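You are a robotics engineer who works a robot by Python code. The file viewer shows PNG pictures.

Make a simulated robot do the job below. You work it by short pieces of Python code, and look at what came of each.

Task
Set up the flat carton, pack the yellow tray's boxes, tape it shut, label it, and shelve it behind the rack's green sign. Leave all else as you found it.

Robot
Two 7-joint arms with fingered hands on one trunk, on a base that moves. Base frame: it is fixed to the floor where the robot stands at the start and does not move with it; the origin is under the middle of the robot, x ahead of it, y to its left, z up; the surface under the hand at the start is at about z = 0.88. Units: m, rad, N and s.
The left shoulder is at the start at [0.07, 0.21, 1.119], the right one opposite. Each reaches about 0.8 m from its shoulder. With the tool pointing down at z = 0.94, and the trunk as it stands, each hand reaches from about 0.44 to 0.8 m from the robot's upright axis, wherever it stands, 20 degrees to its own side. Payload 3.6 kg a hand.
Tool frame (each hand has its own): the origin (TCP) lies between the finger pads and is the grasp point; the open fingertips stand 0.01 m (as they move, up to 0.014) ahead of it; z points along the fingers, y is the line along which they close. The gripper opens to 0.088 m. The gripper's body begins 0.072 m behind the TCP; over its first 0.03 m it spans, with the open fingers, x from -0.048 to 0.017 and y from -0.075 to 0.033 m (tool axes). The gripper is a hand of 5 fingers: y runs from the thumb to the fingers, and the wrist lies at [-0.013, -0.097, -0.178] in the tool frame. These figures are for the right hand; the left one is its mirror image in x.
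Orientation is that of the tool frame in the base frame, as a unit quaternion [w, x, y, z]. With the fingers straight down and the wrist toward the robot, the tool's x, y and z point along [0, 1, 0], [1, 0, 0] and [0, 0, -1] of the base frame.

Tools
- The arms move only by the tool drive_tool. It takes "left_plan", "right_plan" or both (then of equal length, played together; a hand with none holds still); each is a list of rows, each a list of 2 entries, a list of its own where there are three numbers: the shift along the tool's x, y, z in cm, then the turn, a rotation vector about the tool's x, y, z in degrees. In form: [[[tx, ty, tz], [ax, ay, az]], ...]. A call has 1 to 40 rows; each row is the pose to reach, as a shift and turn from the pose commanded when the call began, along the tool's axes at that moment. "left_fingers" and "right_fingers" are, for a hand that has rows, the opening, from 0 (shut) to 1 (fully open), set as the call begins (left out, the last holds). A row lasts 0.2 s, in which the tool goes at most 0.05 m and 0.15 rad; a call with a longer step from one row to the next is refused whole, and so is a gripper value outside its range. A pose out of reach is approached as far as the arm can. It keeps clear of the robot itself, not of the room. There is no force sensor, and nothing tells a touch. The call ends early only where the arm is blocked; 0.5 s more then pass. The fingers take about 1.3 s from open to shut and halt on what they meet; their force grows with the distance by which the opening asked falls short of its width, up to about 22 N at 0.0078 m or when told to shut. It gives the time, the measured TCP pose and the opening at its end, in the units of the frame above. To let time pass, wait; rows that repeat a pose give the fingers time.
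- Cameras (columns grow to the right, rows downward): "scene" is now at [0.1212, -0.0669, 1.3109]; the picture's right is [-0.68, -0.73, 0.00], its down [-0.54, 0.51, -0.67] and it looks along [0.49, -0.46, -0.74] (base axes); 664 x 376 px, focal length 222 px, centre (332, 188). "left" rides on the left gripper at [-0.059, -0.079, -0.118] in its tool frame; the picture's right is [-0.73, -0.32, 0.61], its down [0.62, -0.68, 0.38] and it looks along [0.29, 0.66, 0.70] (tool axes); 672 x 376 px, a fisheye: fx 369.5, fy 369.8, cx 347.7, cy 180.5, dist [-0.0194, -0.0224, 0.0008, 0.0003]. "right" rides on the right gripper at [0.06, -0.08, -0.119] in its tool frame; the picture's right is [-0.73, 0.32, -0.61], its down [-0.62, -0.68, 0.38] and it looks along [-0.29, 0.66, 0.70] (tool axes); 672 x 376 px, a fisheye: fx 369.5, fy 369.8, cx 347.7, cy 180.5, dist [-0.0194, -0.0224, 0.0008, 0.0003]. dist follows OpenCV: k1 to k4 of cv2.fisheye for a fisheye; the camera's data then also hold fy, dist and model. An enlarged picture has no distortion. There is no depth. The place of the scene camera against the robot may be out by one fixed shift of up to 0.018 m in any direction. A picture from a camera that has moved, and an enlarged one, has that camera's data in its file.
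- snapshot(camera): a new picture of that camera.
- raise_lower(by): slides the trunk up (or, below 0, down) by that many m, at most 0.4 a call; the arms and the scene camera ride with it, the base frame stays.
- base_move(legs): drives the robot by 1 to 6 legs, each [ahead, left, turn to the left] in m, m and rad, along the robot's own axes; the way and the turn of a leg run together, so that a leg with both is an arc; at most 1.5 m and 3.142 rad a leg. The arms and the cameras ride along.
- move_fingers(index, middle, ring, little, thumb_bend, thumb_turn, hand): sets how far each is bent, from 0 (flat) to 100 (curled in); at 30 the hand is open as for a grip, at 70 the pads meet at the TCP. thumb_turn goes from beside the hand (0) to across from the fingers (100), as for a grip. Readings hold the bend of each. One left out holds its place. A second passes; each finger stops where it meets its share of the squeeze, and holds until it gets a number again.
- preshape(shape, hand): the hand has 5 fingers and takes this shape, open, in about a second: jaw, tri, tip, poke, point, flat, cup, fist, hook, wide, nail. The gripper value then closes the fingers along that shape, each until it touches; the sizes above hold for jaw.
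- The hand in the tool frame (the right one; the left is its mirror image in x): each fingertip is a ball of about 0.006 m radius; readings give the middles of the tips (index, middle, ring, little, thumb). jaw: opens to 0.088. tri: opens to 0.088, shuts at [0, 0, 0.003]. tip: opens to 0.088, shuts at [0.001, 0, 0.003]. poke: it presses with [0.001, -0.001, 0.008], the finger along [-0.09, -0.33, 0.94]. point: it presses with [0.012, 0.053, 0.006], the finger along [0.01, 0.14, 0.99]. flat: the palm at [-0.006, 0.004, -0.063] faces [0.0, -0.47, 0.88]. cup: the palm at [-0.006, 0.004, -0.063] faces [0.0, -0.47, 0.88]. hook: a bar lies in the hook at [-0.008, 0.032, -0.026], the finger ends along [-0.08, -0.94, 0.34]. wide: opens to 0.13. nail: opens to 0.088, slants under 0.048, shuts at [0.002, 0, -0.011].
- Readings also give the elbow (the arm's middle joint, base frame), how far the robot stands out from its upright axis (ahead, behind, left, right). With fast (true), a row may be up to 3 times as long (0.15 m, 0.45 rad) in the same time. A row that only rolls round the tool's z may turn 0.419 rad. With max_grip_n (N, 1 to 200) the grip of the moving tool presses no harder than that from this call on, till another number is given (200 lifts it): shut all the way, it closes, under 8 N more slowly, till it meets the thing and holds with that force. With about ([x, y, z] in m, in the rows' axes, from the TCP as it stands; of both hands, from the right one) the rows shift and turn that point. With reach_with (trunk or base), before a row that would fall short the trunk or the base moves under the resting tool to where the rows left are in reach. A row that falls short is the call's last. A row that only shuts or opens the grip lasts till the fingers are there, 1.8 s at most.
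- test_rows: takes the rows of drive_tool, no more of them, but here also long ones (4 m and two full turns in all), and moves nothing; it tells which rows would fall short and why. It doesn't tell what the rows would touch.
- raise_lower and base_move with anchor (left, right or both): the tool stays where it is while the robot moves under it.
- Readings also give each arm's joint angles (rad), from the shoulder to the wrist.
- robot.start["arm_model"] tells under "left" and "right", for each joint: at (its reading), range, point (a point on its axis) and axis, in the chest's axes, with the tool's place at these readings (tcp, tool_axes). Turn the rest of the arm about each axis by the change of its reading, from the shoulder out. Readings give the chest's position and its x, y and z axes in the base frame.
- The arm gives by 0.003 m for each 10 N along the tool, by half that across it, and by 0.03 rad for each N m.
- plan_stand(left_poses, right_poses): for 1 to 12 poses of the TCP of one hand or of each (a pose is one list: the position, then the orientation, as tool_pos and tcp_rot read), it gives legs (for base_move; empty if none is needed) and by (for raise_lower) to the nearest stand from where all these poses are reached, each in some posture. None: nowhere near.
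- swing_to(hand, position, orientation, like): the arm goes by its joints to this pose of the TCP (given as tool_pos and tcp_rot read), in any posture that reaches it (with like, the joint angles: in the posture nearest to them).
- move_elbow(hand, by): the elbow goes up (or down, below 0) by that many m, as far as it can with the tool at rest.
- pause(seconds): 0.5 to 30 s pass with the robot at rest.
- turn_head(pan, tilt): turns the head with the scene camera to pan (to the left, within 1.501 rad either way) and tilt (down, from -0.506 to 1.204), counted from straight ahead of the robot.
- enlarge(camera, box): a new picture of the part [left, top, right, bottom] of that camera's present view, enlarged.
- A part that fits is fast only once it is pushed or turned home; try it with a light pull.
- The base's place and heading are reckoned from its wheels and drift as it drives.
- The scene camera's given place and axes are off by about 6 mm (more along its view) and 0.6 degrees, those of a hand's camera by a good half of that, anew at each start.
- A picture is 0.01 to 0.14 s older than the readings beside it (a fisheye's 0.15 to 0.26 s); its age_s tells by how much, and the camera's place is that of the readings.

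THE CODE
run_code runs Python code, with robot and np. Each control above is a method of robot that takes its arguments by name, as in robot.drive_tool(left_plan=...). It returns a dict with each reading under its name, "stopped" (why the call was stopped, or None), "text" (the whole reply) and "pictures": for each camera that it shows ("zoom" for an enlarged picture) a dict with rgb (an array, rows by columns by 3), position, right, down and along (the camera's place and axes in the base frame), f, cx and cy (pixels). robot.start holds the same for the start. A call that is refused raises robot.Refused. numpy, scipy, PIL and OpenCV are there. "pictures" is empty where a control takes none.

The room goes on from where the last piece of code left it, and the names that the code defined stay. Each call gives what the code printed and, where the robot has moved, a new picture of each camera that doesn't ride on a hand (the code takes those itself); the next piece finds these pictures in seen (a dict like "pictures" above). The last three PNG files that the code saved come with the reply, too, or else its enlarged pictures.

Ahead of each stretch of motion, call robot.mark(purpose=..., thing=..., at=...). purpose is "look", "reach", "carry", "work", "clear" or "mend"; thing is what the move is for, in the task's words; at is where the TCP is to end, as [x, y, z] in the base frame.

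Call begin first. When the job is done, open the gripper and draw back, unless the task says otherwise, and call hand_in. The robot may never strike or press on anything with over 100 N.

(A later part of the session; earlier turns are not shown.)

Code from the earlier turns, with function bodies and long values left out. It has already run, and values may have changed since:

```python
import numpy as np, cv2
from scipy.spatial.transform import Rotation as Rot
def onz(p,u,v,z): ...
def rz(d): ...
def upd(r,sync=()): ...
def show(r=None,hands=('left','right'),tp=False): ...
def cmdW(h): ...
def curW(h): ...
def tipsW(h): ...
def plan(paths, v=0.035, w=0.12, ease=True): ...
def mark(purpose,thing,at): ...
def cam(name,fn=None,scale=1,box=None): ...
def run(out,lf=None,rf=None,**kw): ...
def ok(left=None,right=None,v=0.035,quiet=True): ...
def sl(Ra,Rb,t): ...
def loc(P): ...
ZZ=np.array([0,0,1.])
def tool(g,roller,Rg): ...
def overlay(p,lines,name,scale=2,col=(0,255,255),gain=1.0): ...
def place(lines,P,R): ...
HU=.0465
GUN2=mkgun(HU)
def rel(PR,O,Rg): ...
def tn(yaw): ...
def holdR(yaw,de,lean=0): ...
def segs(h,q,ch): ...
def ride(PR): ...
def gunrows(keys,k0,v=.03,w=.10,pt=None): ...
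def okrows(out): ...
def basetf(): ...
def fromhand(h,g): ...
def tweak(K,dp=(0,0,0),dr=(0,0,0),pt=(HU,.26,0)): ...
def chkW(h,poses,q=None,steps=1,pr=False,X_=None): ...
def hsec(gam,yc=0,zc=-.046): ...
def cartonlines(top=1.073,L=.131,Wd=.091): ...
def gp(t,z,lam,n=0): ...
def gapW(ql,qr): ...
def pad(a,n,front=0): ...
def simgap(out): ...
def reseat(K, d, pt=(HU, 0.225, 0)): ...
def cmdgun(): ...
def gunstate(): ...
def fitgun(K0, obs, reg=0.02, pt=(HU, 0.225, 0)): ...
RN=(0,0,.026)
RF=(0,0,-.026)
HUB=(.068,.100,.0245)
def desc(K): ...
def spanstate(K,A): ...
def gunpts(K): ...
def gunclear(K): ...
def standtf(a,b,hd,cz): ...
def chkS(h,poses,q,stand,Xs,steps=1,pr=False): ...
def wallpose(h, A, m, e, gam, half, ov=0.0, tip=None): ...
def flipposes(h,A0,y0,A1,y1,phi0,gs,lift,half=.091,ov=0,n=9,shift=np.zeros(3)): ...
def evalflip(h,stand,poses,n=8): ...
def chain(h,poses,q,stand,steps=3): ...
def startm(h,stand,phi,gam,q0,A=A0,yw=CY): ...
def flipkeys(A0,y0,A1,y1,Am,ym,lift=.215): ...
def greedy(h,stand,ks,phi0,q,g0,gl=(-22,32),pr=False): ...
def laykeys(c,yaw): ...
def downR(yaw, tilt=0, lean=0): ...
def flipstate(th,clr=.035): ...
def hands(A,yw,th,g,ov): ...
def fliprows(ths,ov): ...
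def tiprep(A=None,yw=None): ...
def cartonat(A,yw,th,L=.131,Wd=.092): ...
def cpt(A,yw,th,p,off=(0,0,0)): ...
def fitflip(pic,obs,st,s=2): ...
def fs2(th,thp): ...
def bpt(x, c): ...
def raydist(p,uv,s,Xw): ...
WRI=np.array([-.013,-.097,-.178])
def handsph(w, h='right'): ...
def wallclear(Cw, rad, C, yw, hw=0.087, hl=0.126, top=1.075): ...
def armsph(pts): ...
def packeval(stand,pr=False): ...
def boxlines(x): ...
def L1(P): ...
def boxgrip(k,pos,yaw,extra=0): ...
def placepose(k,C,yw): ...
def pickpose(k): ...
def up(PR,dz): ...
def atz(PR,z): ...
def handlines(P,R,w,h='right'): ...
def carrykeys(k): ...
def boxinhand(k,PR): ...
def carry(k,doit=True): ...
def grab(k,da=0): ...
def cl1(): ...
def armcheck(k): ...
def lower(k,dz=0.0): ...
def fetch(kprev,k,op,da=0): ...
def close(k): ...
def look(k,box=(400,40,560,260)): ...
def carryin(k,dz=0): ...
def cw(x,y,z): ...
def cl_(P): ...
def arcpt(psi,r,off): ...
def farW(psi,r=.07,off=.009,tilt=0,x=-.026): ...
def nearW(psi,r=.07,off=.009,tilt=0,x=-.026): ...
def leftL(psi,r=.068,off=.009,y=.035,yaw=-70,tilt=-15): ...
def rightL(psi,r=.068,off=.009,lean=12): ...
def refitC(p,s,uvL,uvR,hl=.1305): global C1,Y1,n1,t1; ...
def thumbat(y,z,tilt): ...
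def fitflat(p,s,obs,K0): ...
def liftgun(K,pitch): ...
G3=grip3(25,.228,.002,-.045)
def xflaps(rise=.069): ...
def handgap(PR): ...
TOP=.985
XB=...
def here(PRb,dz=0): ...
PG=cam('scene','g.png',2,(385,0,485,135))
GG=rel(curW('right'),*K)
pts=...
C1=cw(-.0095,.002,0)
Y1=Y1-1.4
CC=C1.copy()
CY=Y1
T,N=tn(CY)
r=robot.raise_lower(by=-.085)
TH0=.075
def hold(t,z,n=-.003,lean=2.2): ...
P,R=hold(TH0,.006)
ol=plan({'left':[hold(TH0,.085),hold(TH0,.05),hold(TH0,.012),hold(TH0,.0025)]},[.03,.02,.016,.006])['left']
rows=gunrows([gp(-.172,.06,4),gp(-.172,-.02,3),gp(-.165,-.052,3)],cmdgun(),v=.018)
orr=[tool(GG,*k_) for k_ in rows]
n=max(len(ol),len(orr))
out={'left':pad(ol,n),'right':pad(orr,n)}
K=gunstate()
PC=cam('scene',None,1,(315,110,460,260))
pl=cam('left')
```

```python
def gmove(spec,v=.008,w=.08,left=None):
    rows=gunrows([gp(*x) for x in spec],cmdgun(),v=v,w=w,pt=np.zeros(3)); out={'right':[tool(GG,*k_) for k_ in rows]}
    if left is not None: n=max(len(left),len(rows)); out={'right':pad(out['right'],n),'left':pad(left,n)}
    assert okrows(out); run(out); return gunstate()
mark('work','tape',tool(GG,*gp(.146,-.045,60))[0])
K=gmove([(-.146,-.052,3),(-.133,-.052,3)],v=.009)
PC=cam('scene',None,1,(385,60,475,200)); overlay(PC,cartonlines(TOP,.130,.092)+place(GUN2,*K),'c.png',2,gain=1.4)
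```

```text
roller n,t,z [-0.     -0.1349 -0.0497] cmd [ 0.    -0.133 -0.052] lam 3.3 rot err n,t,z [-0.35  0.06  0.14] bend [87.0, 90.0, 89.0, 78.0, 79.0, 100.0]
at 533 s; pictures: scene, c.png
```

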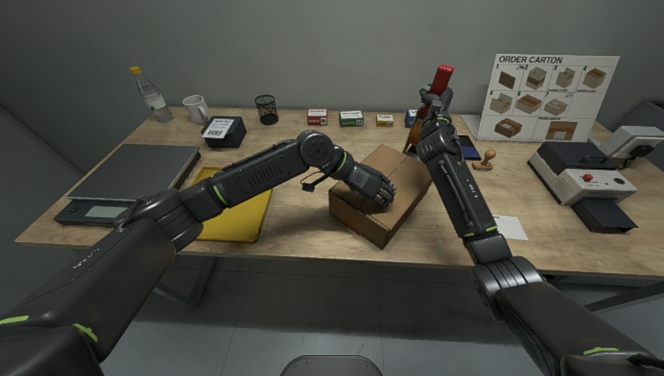

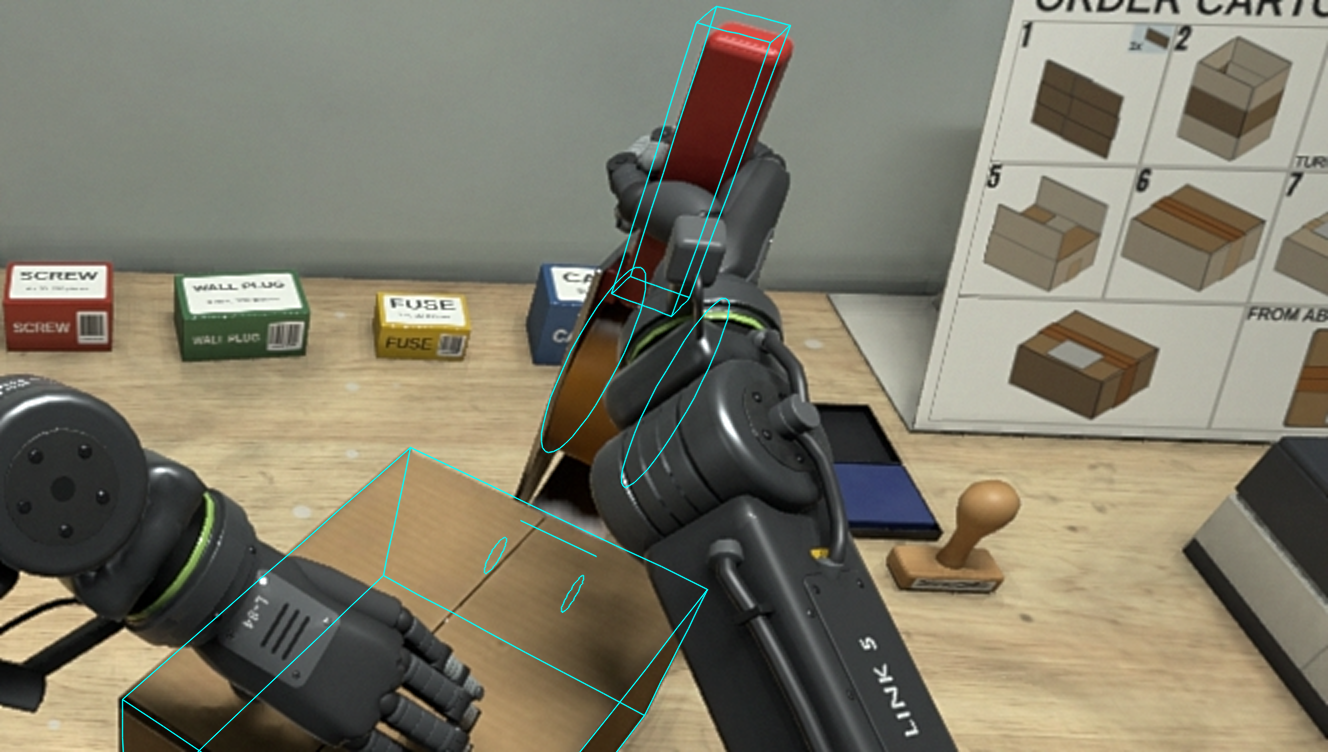

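```python
K=gmove([(-.122,-.051,3)],v=.006); show(hands=('left',))
```

```text
roller n,t,z [-0.0015 -0.1247 -0.0496] cmd [-0.    -0.122 -0.051] lam 3.7 rot err n,t,z [-0.67  0.29  0.03] bend [87.0, 90.0, 89.0, 78.0, 80.0, 100.0]
t 534.3 stopped None base [-0.1267, -0.3863, -0.006] chest [-0.0979 -0.3964  1.2439]
left W [ 0.3943 -0.4711  0.9944] err mm [-0.5 -1.4  4.2] deg [-0.1 -0.2  0.1] w 0.0738 bend [37.0, 38.0, 37.0, 37.0, 35.0, 98.0] q [1.051, 0.333, -1.185, 1.59, 1.562, -0.997, -1.471] elb [ 0.21 -0.09  1.11]
at 534 s; pictures: scene
```

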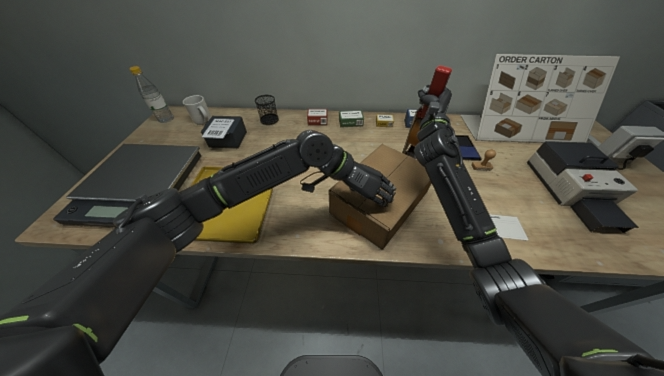

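```python
def seatwall(tw):
    global GG
    K=fromhand('right',GG); d=(tw-loc(K[0])[1])*T; pt=np.array([HU,.225,0]); r=K[0]-(K[0]+K[1]@pt)
    angl=-(d@T)/(np.cross(K[1][:,2],r)@T)*-1
    K2=tweak(K,[0,0,0],[0,0,np.degrees(angl)],pt); GG=rel(curW('right'),*K2); desc(K2); print('seat',np.degrees(Rot.from_matrix(GG[1]@G3[1].T).as_rotvec()).round(1)); return K2
K=seatwall(-.143)
assert abs(loc(K[0])[1]+.143)<.002
K=gmove([(-.130,-.052,5)],v=.005,w=.03)
PC=cam('scene',None,1,(385,60,475,200)); overlay(PC,cartonlines(TOP,.130,.092)+place(GUN2,*K),'c.png',2,gain=1.4)
```

```text
roller n,t,z [-0.0015 -0.1431 -0.0514] lam 8.3 side n,t,z [-1.    -0.001  0.005]
seat [0.7 1.8 4.9]
roller n,t,z [-0.0019 -0.1339 -0.0506] cmd [ 0.    -0.13  -0.052] lam 6.1 rot err n,t,z [-1.07  0.29  0.18] bend [89.0, 90.0, 89.0, 78.0, 80.0, 100.0]
at 536 s; pictures: scene, c.png
```

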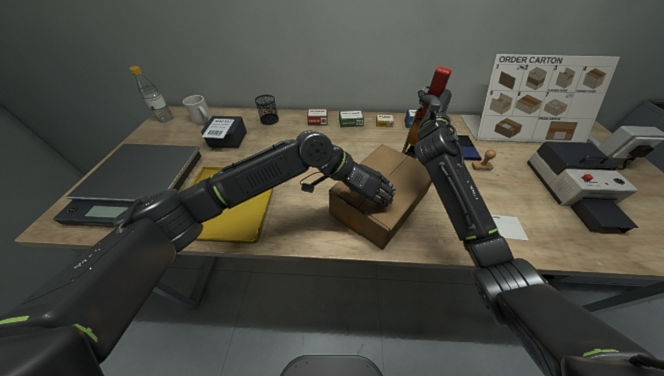

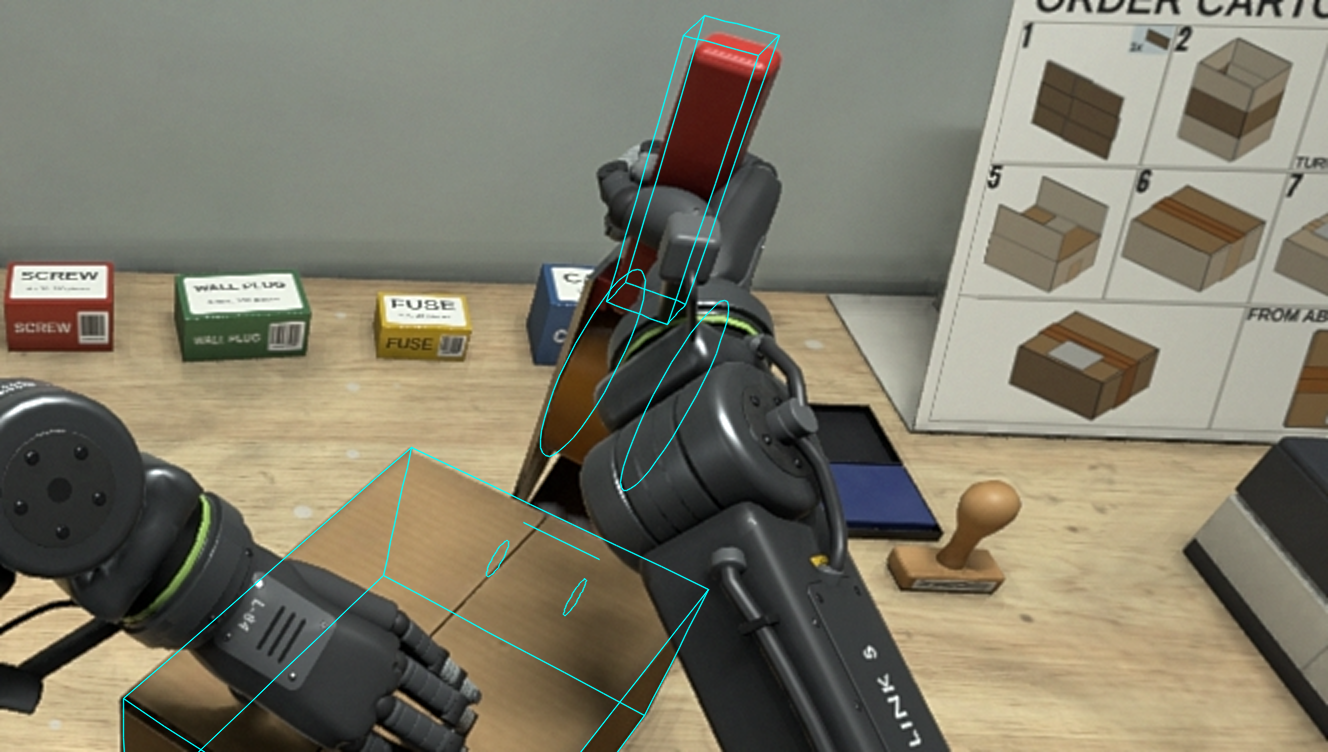

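```python
K=seatwall(-.143)
K=gmove([(-.128,-.052,5.5)],v=.005,w=.03); K=seatwall(-.143)
```

```text
roller n,t,z [-0.0019 -0.143  -0.0513] lam 8.4 side n,t,z [-1.    -0.003  0.005]
seat [0.8 1.8 2.6]
roller n,t,z [-0.0022 -0.1355 -0.0501] cmd [-0.    -0.128 -0.052] lam 7.2 rot err n,t,z [-1.66  0.41  0.06] bend [89.0, 90.0, 89.0, 77.0, 80.0, 100.0]
roller n,t,z [-0.0022 -0.143  -0.0506] lam 9.0 side n,t,z [-1.    -0.001  0.007]
seat [0.8 1.8 0.7]
at 537 s; pictures: scene
```

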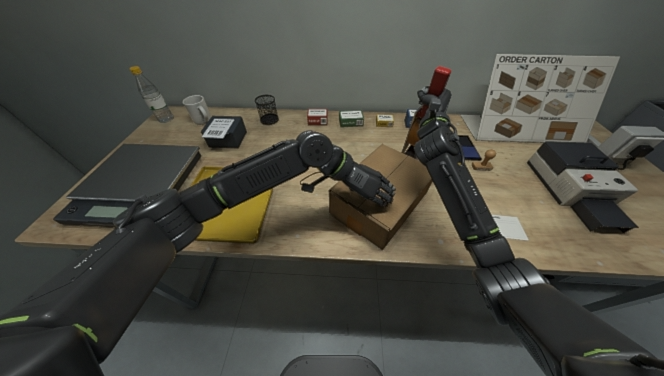

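```python
spec=[(-.1305,-.051,7),(-.130,-.015,8),(-.130,.003,10),(-.126,.0095,12),(-.11,.0085,15),(-.07,.008,18),(-.03,.008,23)]
rows=gunrows([gp(*x) for x in spec],cmdgun(),v=.0105,w=.06,pt=np.zeros(3)); orr=[tool(GG,*k_) for k_ in rows]; n=len(orr)
Cr,rr=handsph(.01); Cs,rad=handsph(.073,'left'); Pl_,Rl_=curW('left'); Wl=Pl_+Cs@Rl_.T
print(n,simgap({'left':[cmdW('left')]*n,'right':orr})[::2],[handgap(x) for x in orr[::2]],round(float((np.linalg.norm(gunpts(rows[-1])[:,None]-Wl[None],axis=2)-rad).min()),3),chkW('right',orr,X_=XB)[:2])
assert okrows({'right':orr}) and min(handgap(x) for x in orr)>.02
run({'right':orr[:n-7]}); K=gunstate()
run({'right':orr[n-7:]}); K=gunstate(); show(hands=('left',))
PC=cam('scene',None,1,(340,70,460,230)); overlay(PC,cartonlines(TOP,.130,.092)+place(GUN2,*K),'c.png',2,gain=1.4)
pl=cam('left'); overlay(pl,place(GUN2,*K)+cartonlines(TOP,.130,.092),'l.png',2,gain=1.3)
```

```text
17 [0.061, 0.064, 0.071, 0.071, 0.055, 0.047, 0.04, 0.033, 0.032] [0.066, 0.077, 0.09, 0.092, 0.072, 0.061, 0.054, 0.051, 0.05] 0.072 (0.42, 0.073)
roller n,t,z [-0.0018 -0.0963  0.0124] cmd [ 0.     -0.0962  0.0082] lam 16.1 rot err n,t,z [-0.06  0.71 -0.04] bend [90.0, 90.0, 89.0, 78.0, 81.0, 100.0]
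roller n,t,z [-0.0027 -0.0312  0.0139] cmd [-0.    -0.03   0.008] lam 23.3 rot err n,t,z [-0.34  0.72  0.08] bend [90.0, 90.0, 89.0, 78.0, 81.0, 100.0]
t 541.3 stopped None base [-0.1267, -0.3863, -0.006] chest [-0.101  -0.3953  1.2438]
left W [ 0.3946 -0.4696  0.993 ] err mm [-0.2  0.1  2.8] deg [-0.2 -0.  -0.1] w 0.0687 bend [37.0, 38.0, 37.0, 37.0, 40.0, 100.0] q [1.045, 0.332, -1.183, 1.578, 1.569, -0.997, -1.485] elb [ 0.22 -0.09  1.1 ]
at 541 s; pictures: scene, c.png, l.png
```

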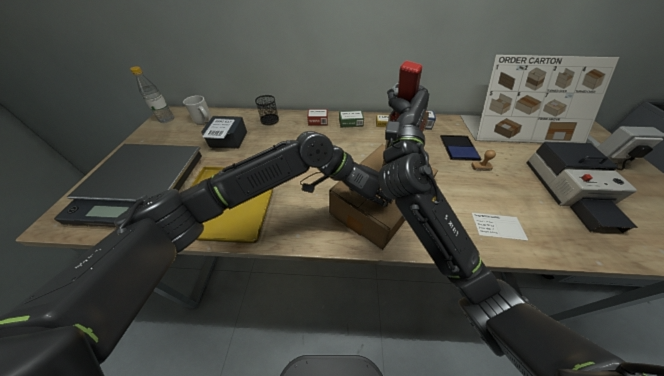

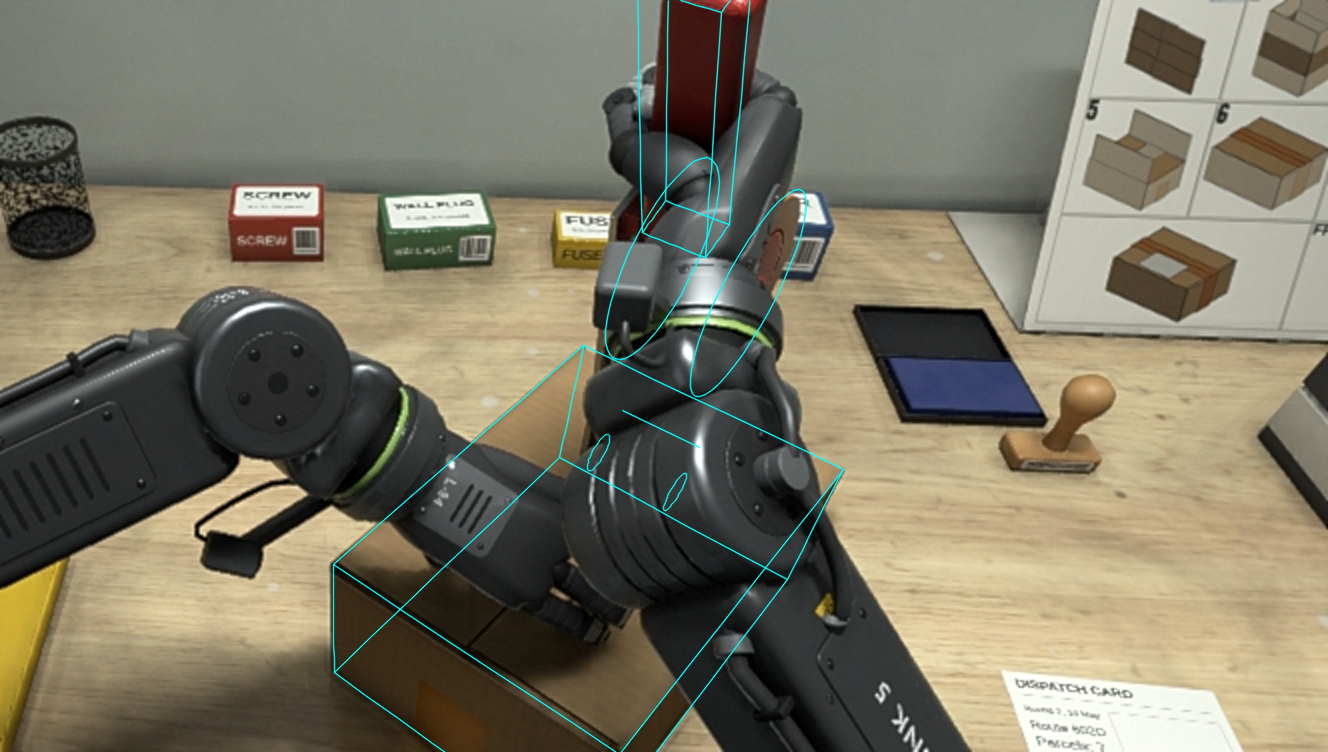

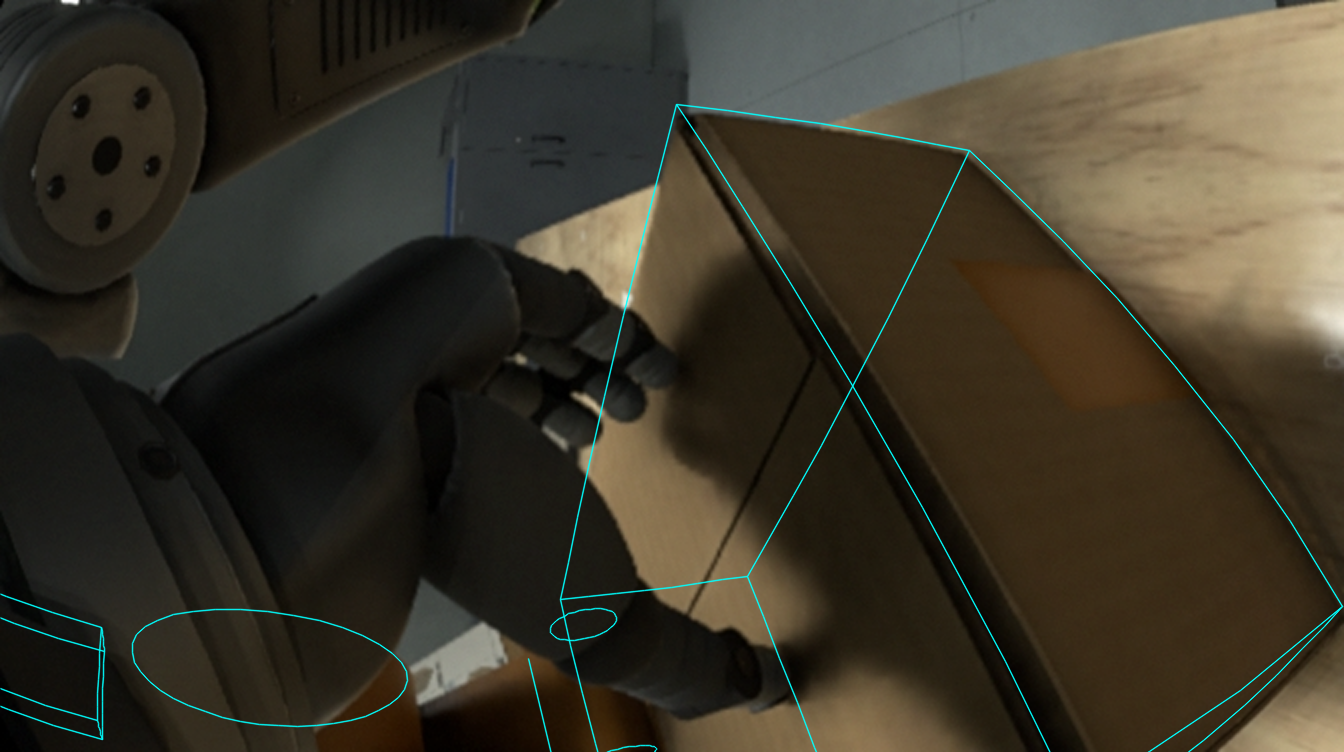

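```python
Rp=rz(15)@holdR(CY,30,8); IX=np.array([-.0053,.0421,.0035])
def pin(n,t,z,R=Rp): return CC+t*T+n*N+(TOP+z)*ZZ-R@IX,R
Lc=cmdW('left'); ol=plan({'left':[(Lc[0]+[0,0,.014]+N*.006,Lc[1]),pin(.03,.062,.026,sl(Lc[1],Rp,.6)),pin(.072,.055,.016),pin(.072,.055,.0015)]},[.01,.03,.025,.007])['left']
print(len(ol),simgap({'left':ol,'right':[cmdW('right')]*len(ol)}),[(loc(P+R@np.array([0,-.0433,.0033]))-[0,0,TOP]).round(3).tolist() for P,R in ol]); assert okrows({'left':ol})
mark('work','carton',ol[-1][0]); run({'left':ol}); show(hands=('left',)); K=gunstate()
pl=cam('left'); overlay(pl,place(GUN2,*K)+cartonlines(TOP,.130,.092),'l.png',2,gain=1.5)
```

```text
9 [0.028, 0.027, 0.04, 0.061, 0.083, 0.107, 0.112, 0.117, 0.119] [[0.041, 0.075, 0.007], [0.046, 0.075, 0.015], [0.066, 0.075, 0.018], [0.1, 0.071, 0.02], [0.129, 0.071, 0.018], [0.154, 0.072, 0.009], [0.155, 0.073, 0.002], [0.155, 0.073, -0.005], [0.155, 0.073, -0.008]]
t 543.6 stopped None base [-0.1267, -0.3863, -0.004] chest [-0.0999 -0.3943  1.2448]
left W [ 0.4764 -0.3825  0.9871] err mm [-0.3  3.   0.8] deg [-0.5  0.   0.1] w 0.0703 bend [37.0, 38.0, 37.0, 37.0, 38.0, 98.0] q [1.051, 0.401, -1.07, 1.321, 1.716, -1.023, -1.552] elb [ 0.21 -0.07  1.11]
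roller n,t,z [-0.002  -0.0315  0.0126] cmd [-0.    -0.03   0.008] lam 23.3 rot err n,t,z [-0.34  0.72  0.08] bend [90.0, 90.0, 89.0, 78.0, 81.0, 100.0]
at 544 s; pictures: scene, l.png
```

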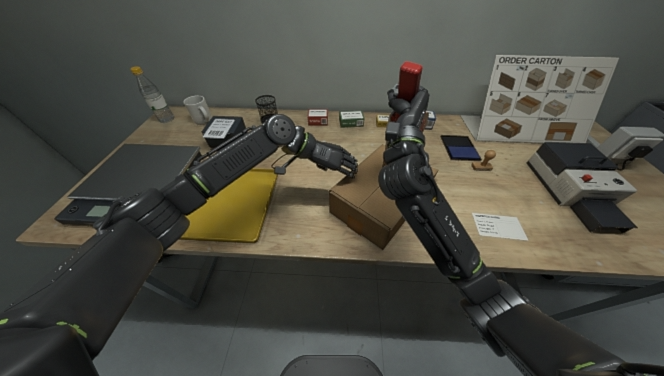

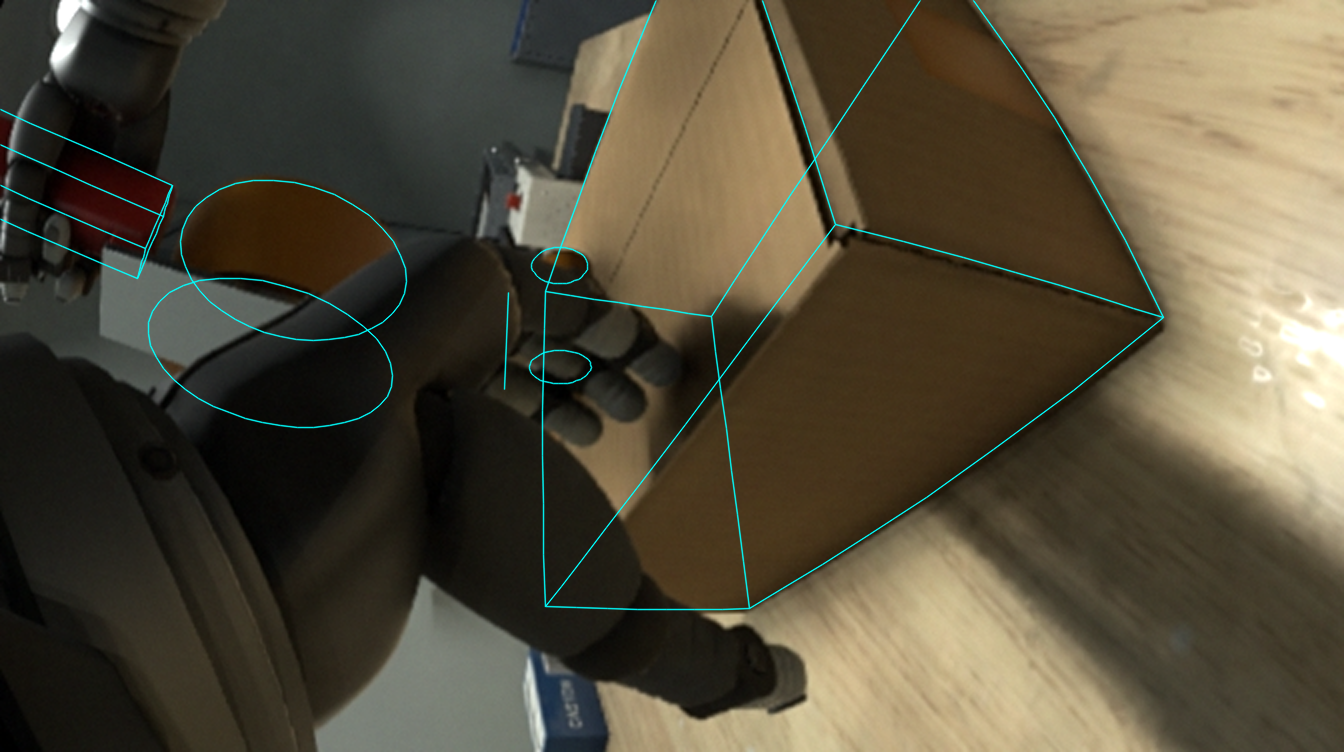

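```python
Lc=cmdW('left')
spec=[(0,.008,28),(.05,.0075,37),(.095,.007,45),(.124,.007,49)]
rows=gunrows([gp(*x) for x in spec],cmdgun(),v=.012,w=.06,pt=np.zeros(3)); orr=[tool(GG,*k_) for k_ in rows]; n=len(orr)
ol=[up(Lc,-.0045*min(1,(i+1)/2)) for i in range(n)]; Pl_,Rl_=curW('left'); Wl=Pl_+Cs@Rl_.T
print(n,simgap({'left':ol,'right':orr})[::2],[round(float((np.linalg.norm(gunpts(k_)[:,None]-Wl[None],axis=2)-rad).min()),3) for k_ in rows[::2]],chkW('right',orr,X_=XB)[:2])
assert okrows({'right':orr})
mark('work','tape',orr[-1][0]); run({'left':ol,'right':orr}); K=gunstate(); show()
PC=cam('scene',None,1,(315,120,455,270)); overlay(PC,cartonlines(TOP,.130,.092)+place(GUN2,*K),'c.png',2,gain=1.4)
pl=cam('left'); overlay(pl,place(GUN2,*K)+cartonlines(TOP,.130,.092),'l.png',2,gain=1.5)
```

```text
14 [0.118, 0.114, 0.11, 0.109, 0.113, 0.122, 0.125] [0.065, 0.051, 0.041, 0.035, 0.035, 0.04, 0.051] (0.31, 0.074)
roller n,t,z [-0.0013  0.1234  0.012 ] cmd [-0.     0.124  0.007] lam 49.7 rot err n,t,z [-0.65  0.65 -0.14] bend [90.0, 90.0, 89.0, 78.0, 81.0, 100.0]
t 546.9 stopped None base [-0.1267, -0.3863, -0.006] chest [-0.1007 -0.3941  1.2447]
left W [ 0.4771 -0.3834  0.9876] err mm [0.3 2.2 5.8] deg [-1.5  0.3  0.2] w 0.0699 bend [37.0, 38.0, 37.0, 37.0, 38.0, 98.0] q [1.042, 0.398, -1.061, 1.312, 1.728, -1.019, -1.562] elb [ 0.21 -0.07  1.11]
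right W [ 0.288  -0.3279  1.1926] err mm [-0.5  1.9  3.1] deg [-0.9 -0.1 -0.1] w 0.0143 bend [90.0, 90.0, 89.0, 78.0, 81.0, 100.0] q [0.197, 0.182, -1.091, 2.159, -1.857, -0.976, 2.431] elb [ 0.05 -0.63  0.95]
at 547 s; pictures: scene, c.png, l.png
```

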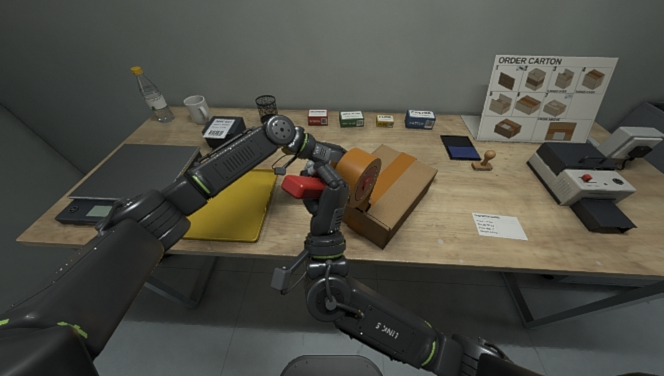

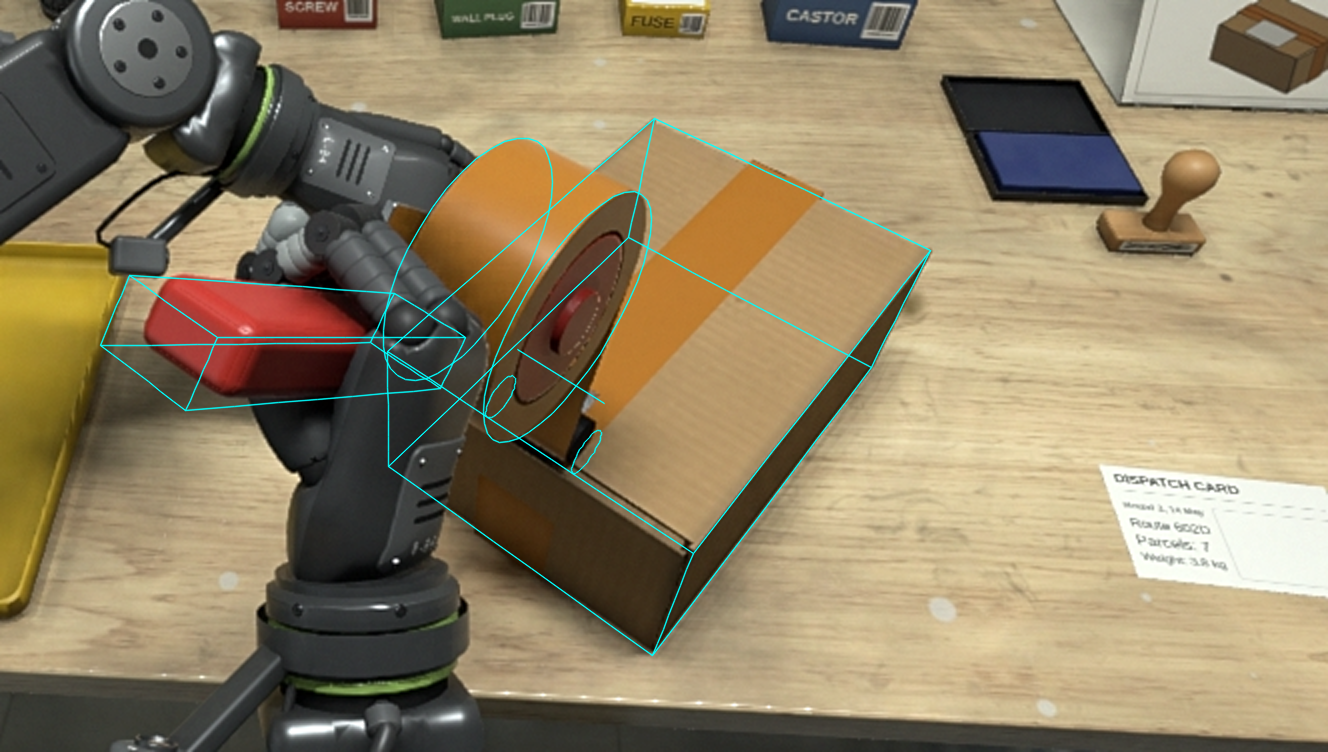

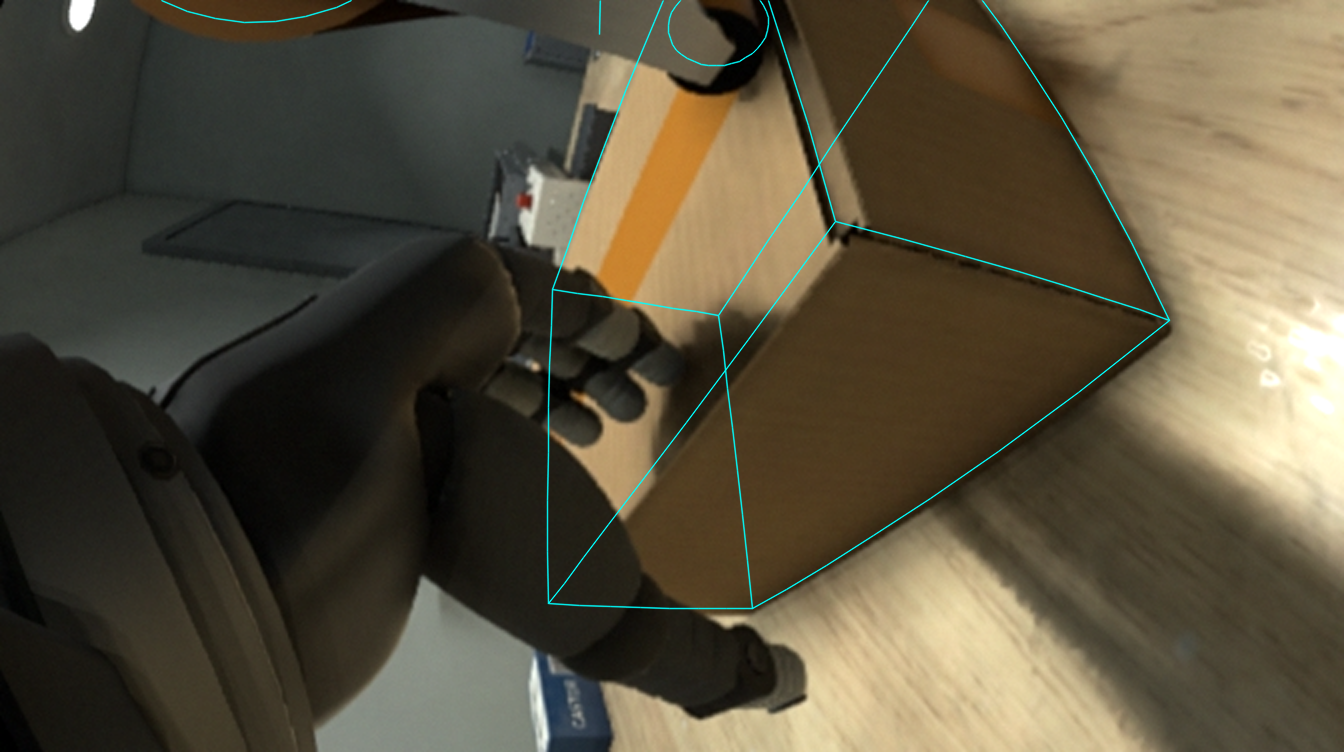

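```python
K=fromhand('right',GG); K=fitgun(K,[(pl,2,(715,52),RF),(PC,2,(582,443),RN),(PC,2,(570,317),HUB)],reg=.05); GG=rel(curW('right'),*K); desc(K); GT=GG
def seat(deg,g=None):
    g=GT if g is None else g; K0=(np.zeros(3),np.eye(3)); return rel(tool(g,*K0),*tweak(K0,[0,0,0],[0,0,-deg],(HU,.225,0)))
print(np.degrees(Rot.from_matrix(seat(25)[1]@G3[1].T).as_rotvec()).round(1))
for sd,lam in[(15,54),(25,54),(30,54),(30,50)]:
    ps_=[tool(seat(sd*f),*gp(t,z,l)) for f,t,z,l in[(.3,.125,.013,50),(.6,.125,.013,52),(1,.15,.01,lam),(1,.135,-.02,lam),(1,.135,-.052,lam)]]
    print(sd,lam,chkW('right',ps_,steps=4,X_=XB),[ (P+R@WRI).round(3).tolist() for P,R in ps_[-1:]],ok(right=ps_))
```

```text
fit [-0.0003 -0.0029 -0.0011] [ 0.7 -1.1  0.6] res mm [0.2 0.2 0.1]
roller n,t,z [0.0036 0.1196 0.0113] lam 50.2 side n,t,z [-1.     0.005 -0.011]
[-0.5  2.8 25.1]
15 54 (0.33, 0.106, array([ 0.2311,  0.3112, -1.2024,  1.9373, -2.2367, -1.0764,  2.6679])) [[0.148, -0.384, 0.971]] True
25 54 (0.32, 0.089, array([ 0.3533,  0.3809, -1.2821,  1.9206, -2.2676, -1.0976,  2.6294])) [[0.166, -0.399, 0.967]] True
30 54 (0.29, 0.081, array([ 0.4383,  0.4178, -1.3497,  1.9146, -2.2602, -1.1208,  2.5917])) [[0.176, -0.406, 0.967]] True
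30 50 (0.35, 0.087, array([ 0.3731,  0.4061, -1.2549,  1.9463, -2.2518, -1.0675,  2.6382])) [[0.178, -0.408, 0.978]] True
at 547 s; pictures: scene
```

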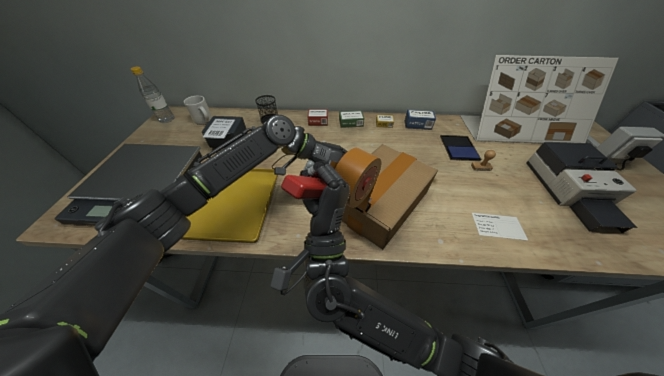

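```python
orr=[tool(GT,*gp(.124,.0065,49.5,.003)),tool(GT,*gp(.129,.0065,50,.002))]+[tool(seat(s),*gp(t,z,l,.001)) for s,t,z,l in[(1,.128,.010,50.5),(4,.126,.012,51),(8,.125,.0125,51.5),(12,.125,.0125,52),(14,.125,.0125,52)]]
assert okrows({'right':orr}); run({'right':orr}); GG=seat(14); K=gunstate()
PC=cam('scene',None,1,(300,130,420,260)); overlay(PC,cartonlines(TOP,.130,.092)+place(GUN2,*K),'c.png',2,gain=1.4)
pl=cam('left'); overlay(pl,place(GUN2,*K)+cartonlines(TOP,.130,.092),'l.png',2,gain=1.5)
```

```text
roller n,t,z [-0.0002  0.1251  0.0136] cmd [0.001  0.125  0.0125] lam 52.0 rot err n,t,z [-0.03  0.03 -0.02] bend [90.0, 90.0, 89.0, 78.0, 81.0, 100.0]
at 550 s; pictures: scene, c.png, l.png
```

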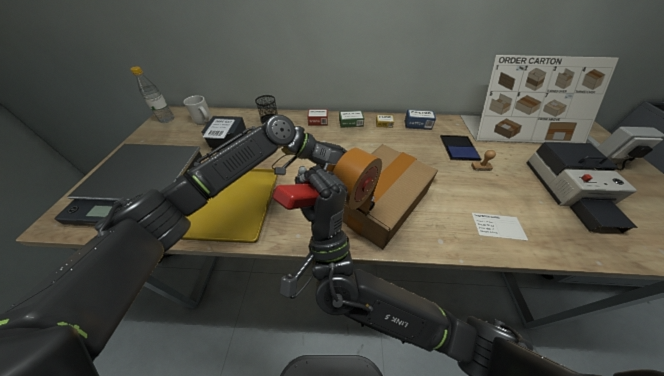

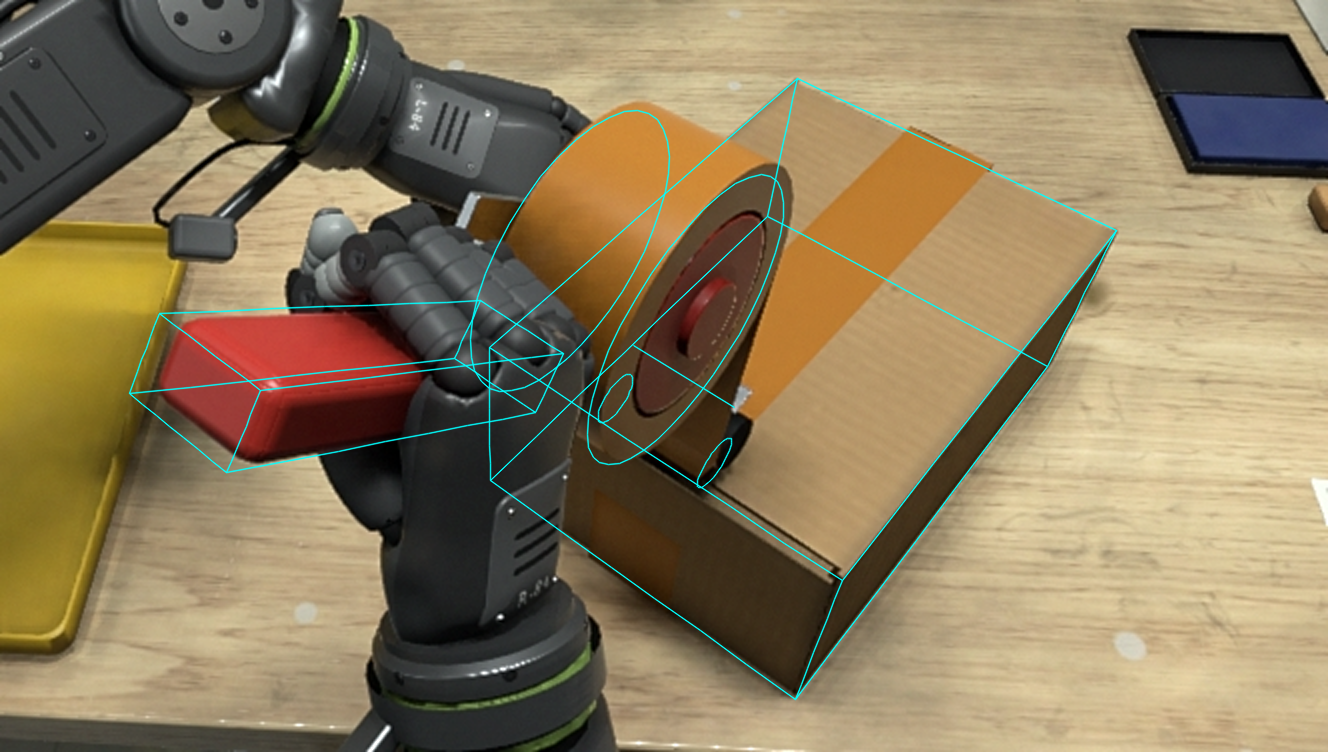

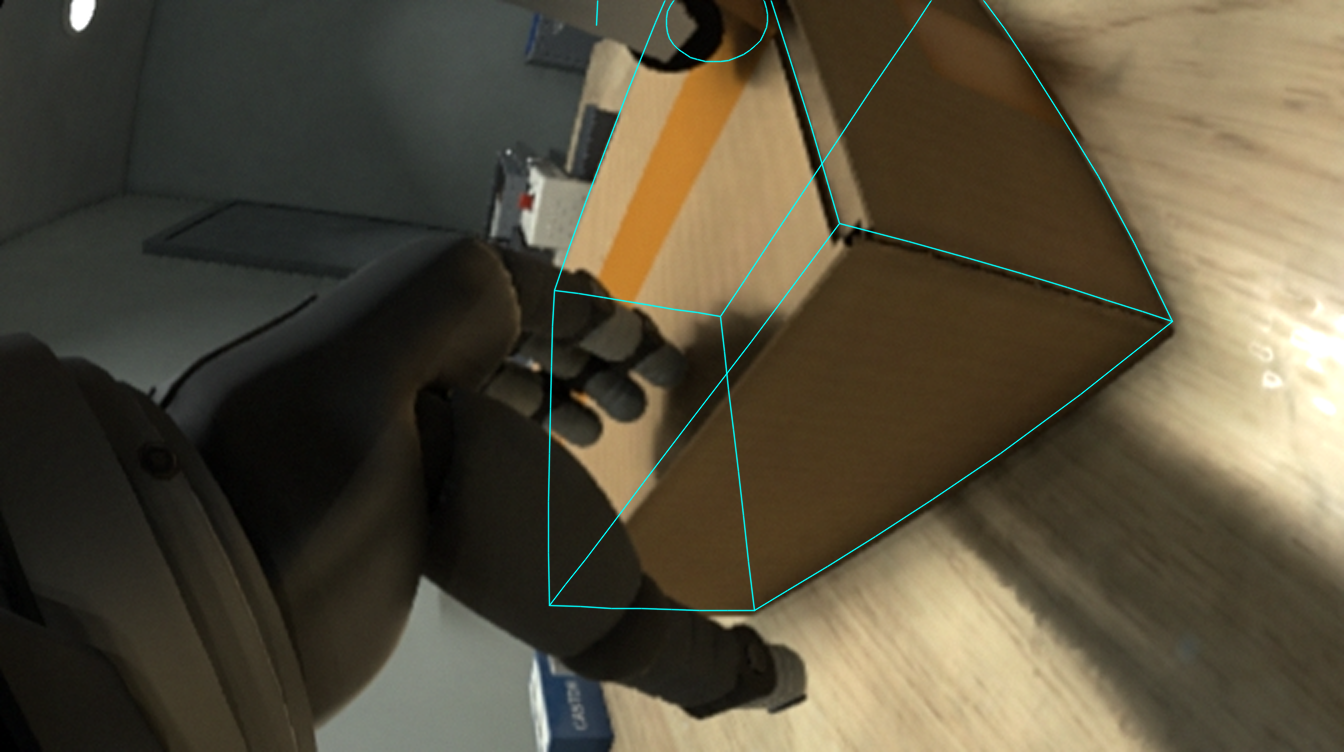

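```python
K=fitgun(K,[(pl,2,(674,26),RF),(PC,2,(733,442),RN),(PC,2,(700,313),HUB)],reg=.05); GG=rel(curW('right'),*K); desc(K); print(np.degrees(Rot.from_matrix(GG[1]@G3[1].T).as_rotvec()).round(1))
K=gmove([(.135,.019,55),(.148,.008,55),(.148,-.008,55),(.133,-.012,55)],v=.009)
PC=cam('scene',None,1,(300,130,420,260)); overlay(PC,cartonlines(TOP,.130,.092)+place(GUN2,*K),'c.png',2,gain=1.4)
pl=cam('left'); overlay(pl,place(GUN2,*K)+cartonlines(TOP,.130,.092),'l.png',2,gain=1.5)
```

```text
fit [-0.0009  0.0024  0.0025] [0. 1. 3.] res mm [0.4 0.5 0.3]
roller n,t,z [-0.0034  0.1187  0.0224] lam 55.0 side n,t,z [-1.    -0.011  0.015]
[-0.3  1.8 11.1]
roller n,t,z [-0.004   0.142  -0.0049] cmd [ 0.     0.133 -0.012] lam 54.7 rot err n,t,z [ 0.34  0.85 -0.33] bend [90.0, 90.0, 89.0, 78.0, 81.0, 100.0]
at 552 s; pictures: scene, c.png, l.png
```

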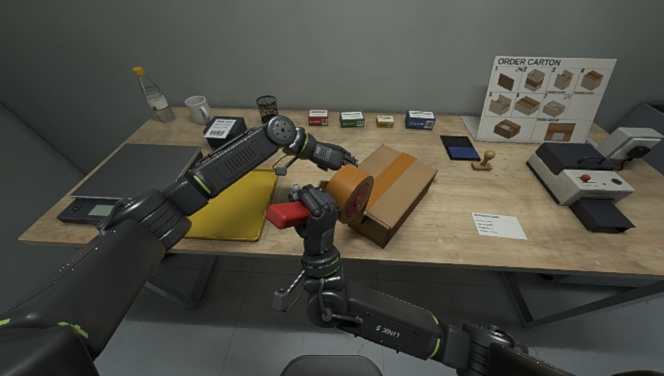

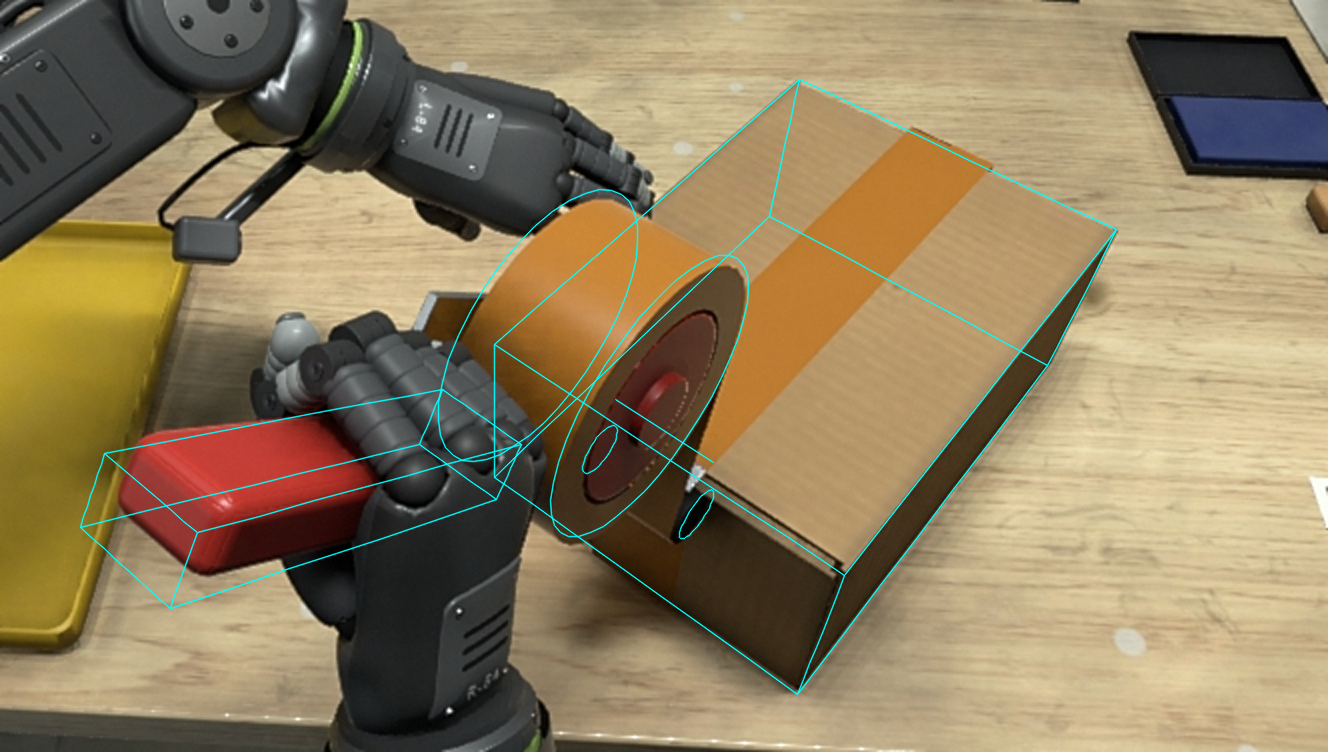

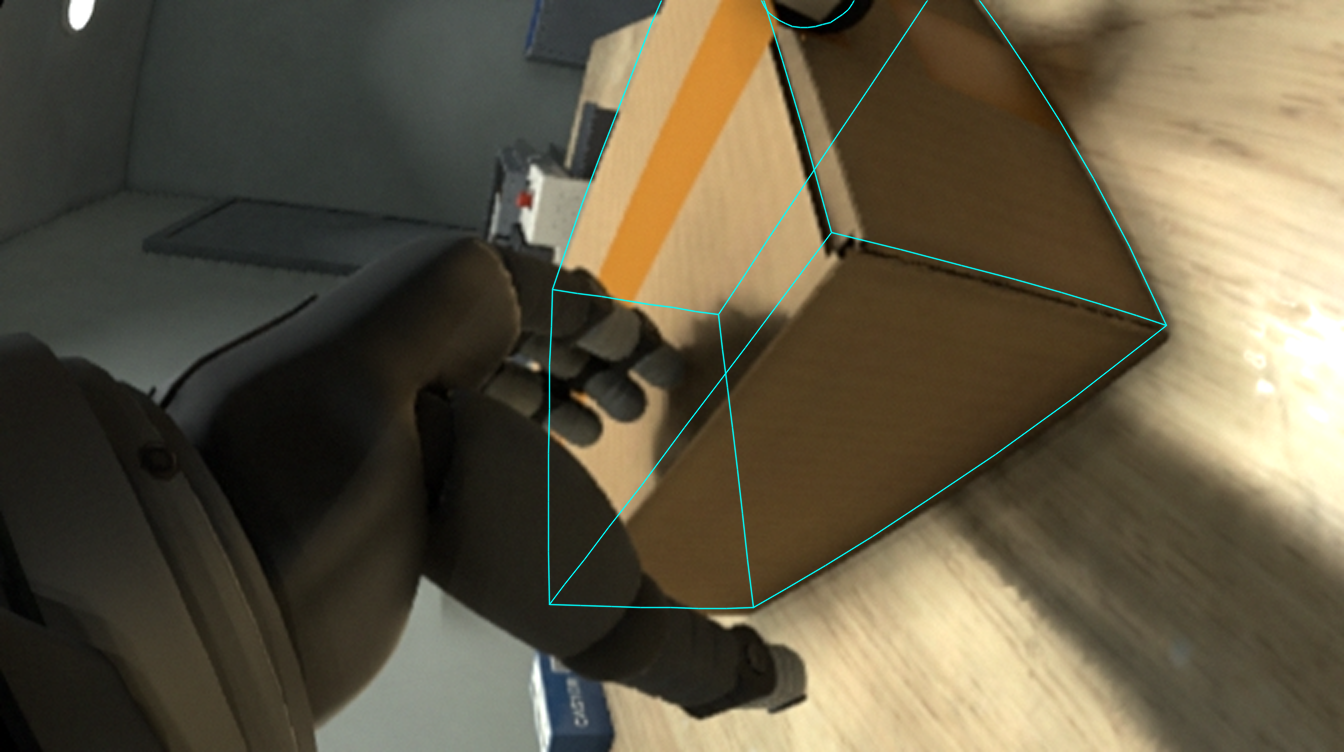

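```python
show()
K=gmove([(.143,-.005,55),(.150,-.008,55.5),(.150,-.036,57),(.147,-.046,57)],v=.012)
PC=cam('scene',None,1,(300,150,410,265)); overlay(PC,cartonlines(TOP,.130,.092)+place(GUN2,*K),'c.png',2,gain=1.6)
pl=cam('left',None,1,(340,0,520,110)); overlay(pl,place(GUN2,*K)+cartonlines(TOP,.130,.092),'l.png',1.3,gain=2)
```

```text
t 551.9 stopped None base [-0.1269, -0.3862, -0.004] chest [-0.1062 -0.3936  1.2448]
left W [ 0.4744 -0.3823  0.9878] err mm [-2.3  3.2  6. ] deg [-1.5  0.1  0.6] w 0.0702 bend [38.0, 38.0, 37.0, 37.0, 38.0, 98.0] q [1.042, 0.394, -1.065, 1.307, 1.721, -1.014, -1.56] elb [ 0.21 -0.07  1.11]
right W [ 0.2579 -0.3051  1.1667] err mm [-6.3  4.4  7.3] deg [-0.5  0.8 -0.3] w 0.0138 bend [90.0, 90.0, 89.0, 78.0, 81.0, 100.0] q [0.269, 0.272, -1.21, 2.053, -2.082, -1.025, 2.494] elb [ 0.07 -0.65  0.95]
roller n,t,z [-0.0028  0.1483 -0.0457] cmd [-0.     0.147 -0.046] lam 57.2 rot err n,t,z [-0.19  0.14  0.03] bend [90.0, 90.0, 89.0, 78.0, 81.0, 100.0]
at 554 s; pictures: scene, c.png, l.png
```

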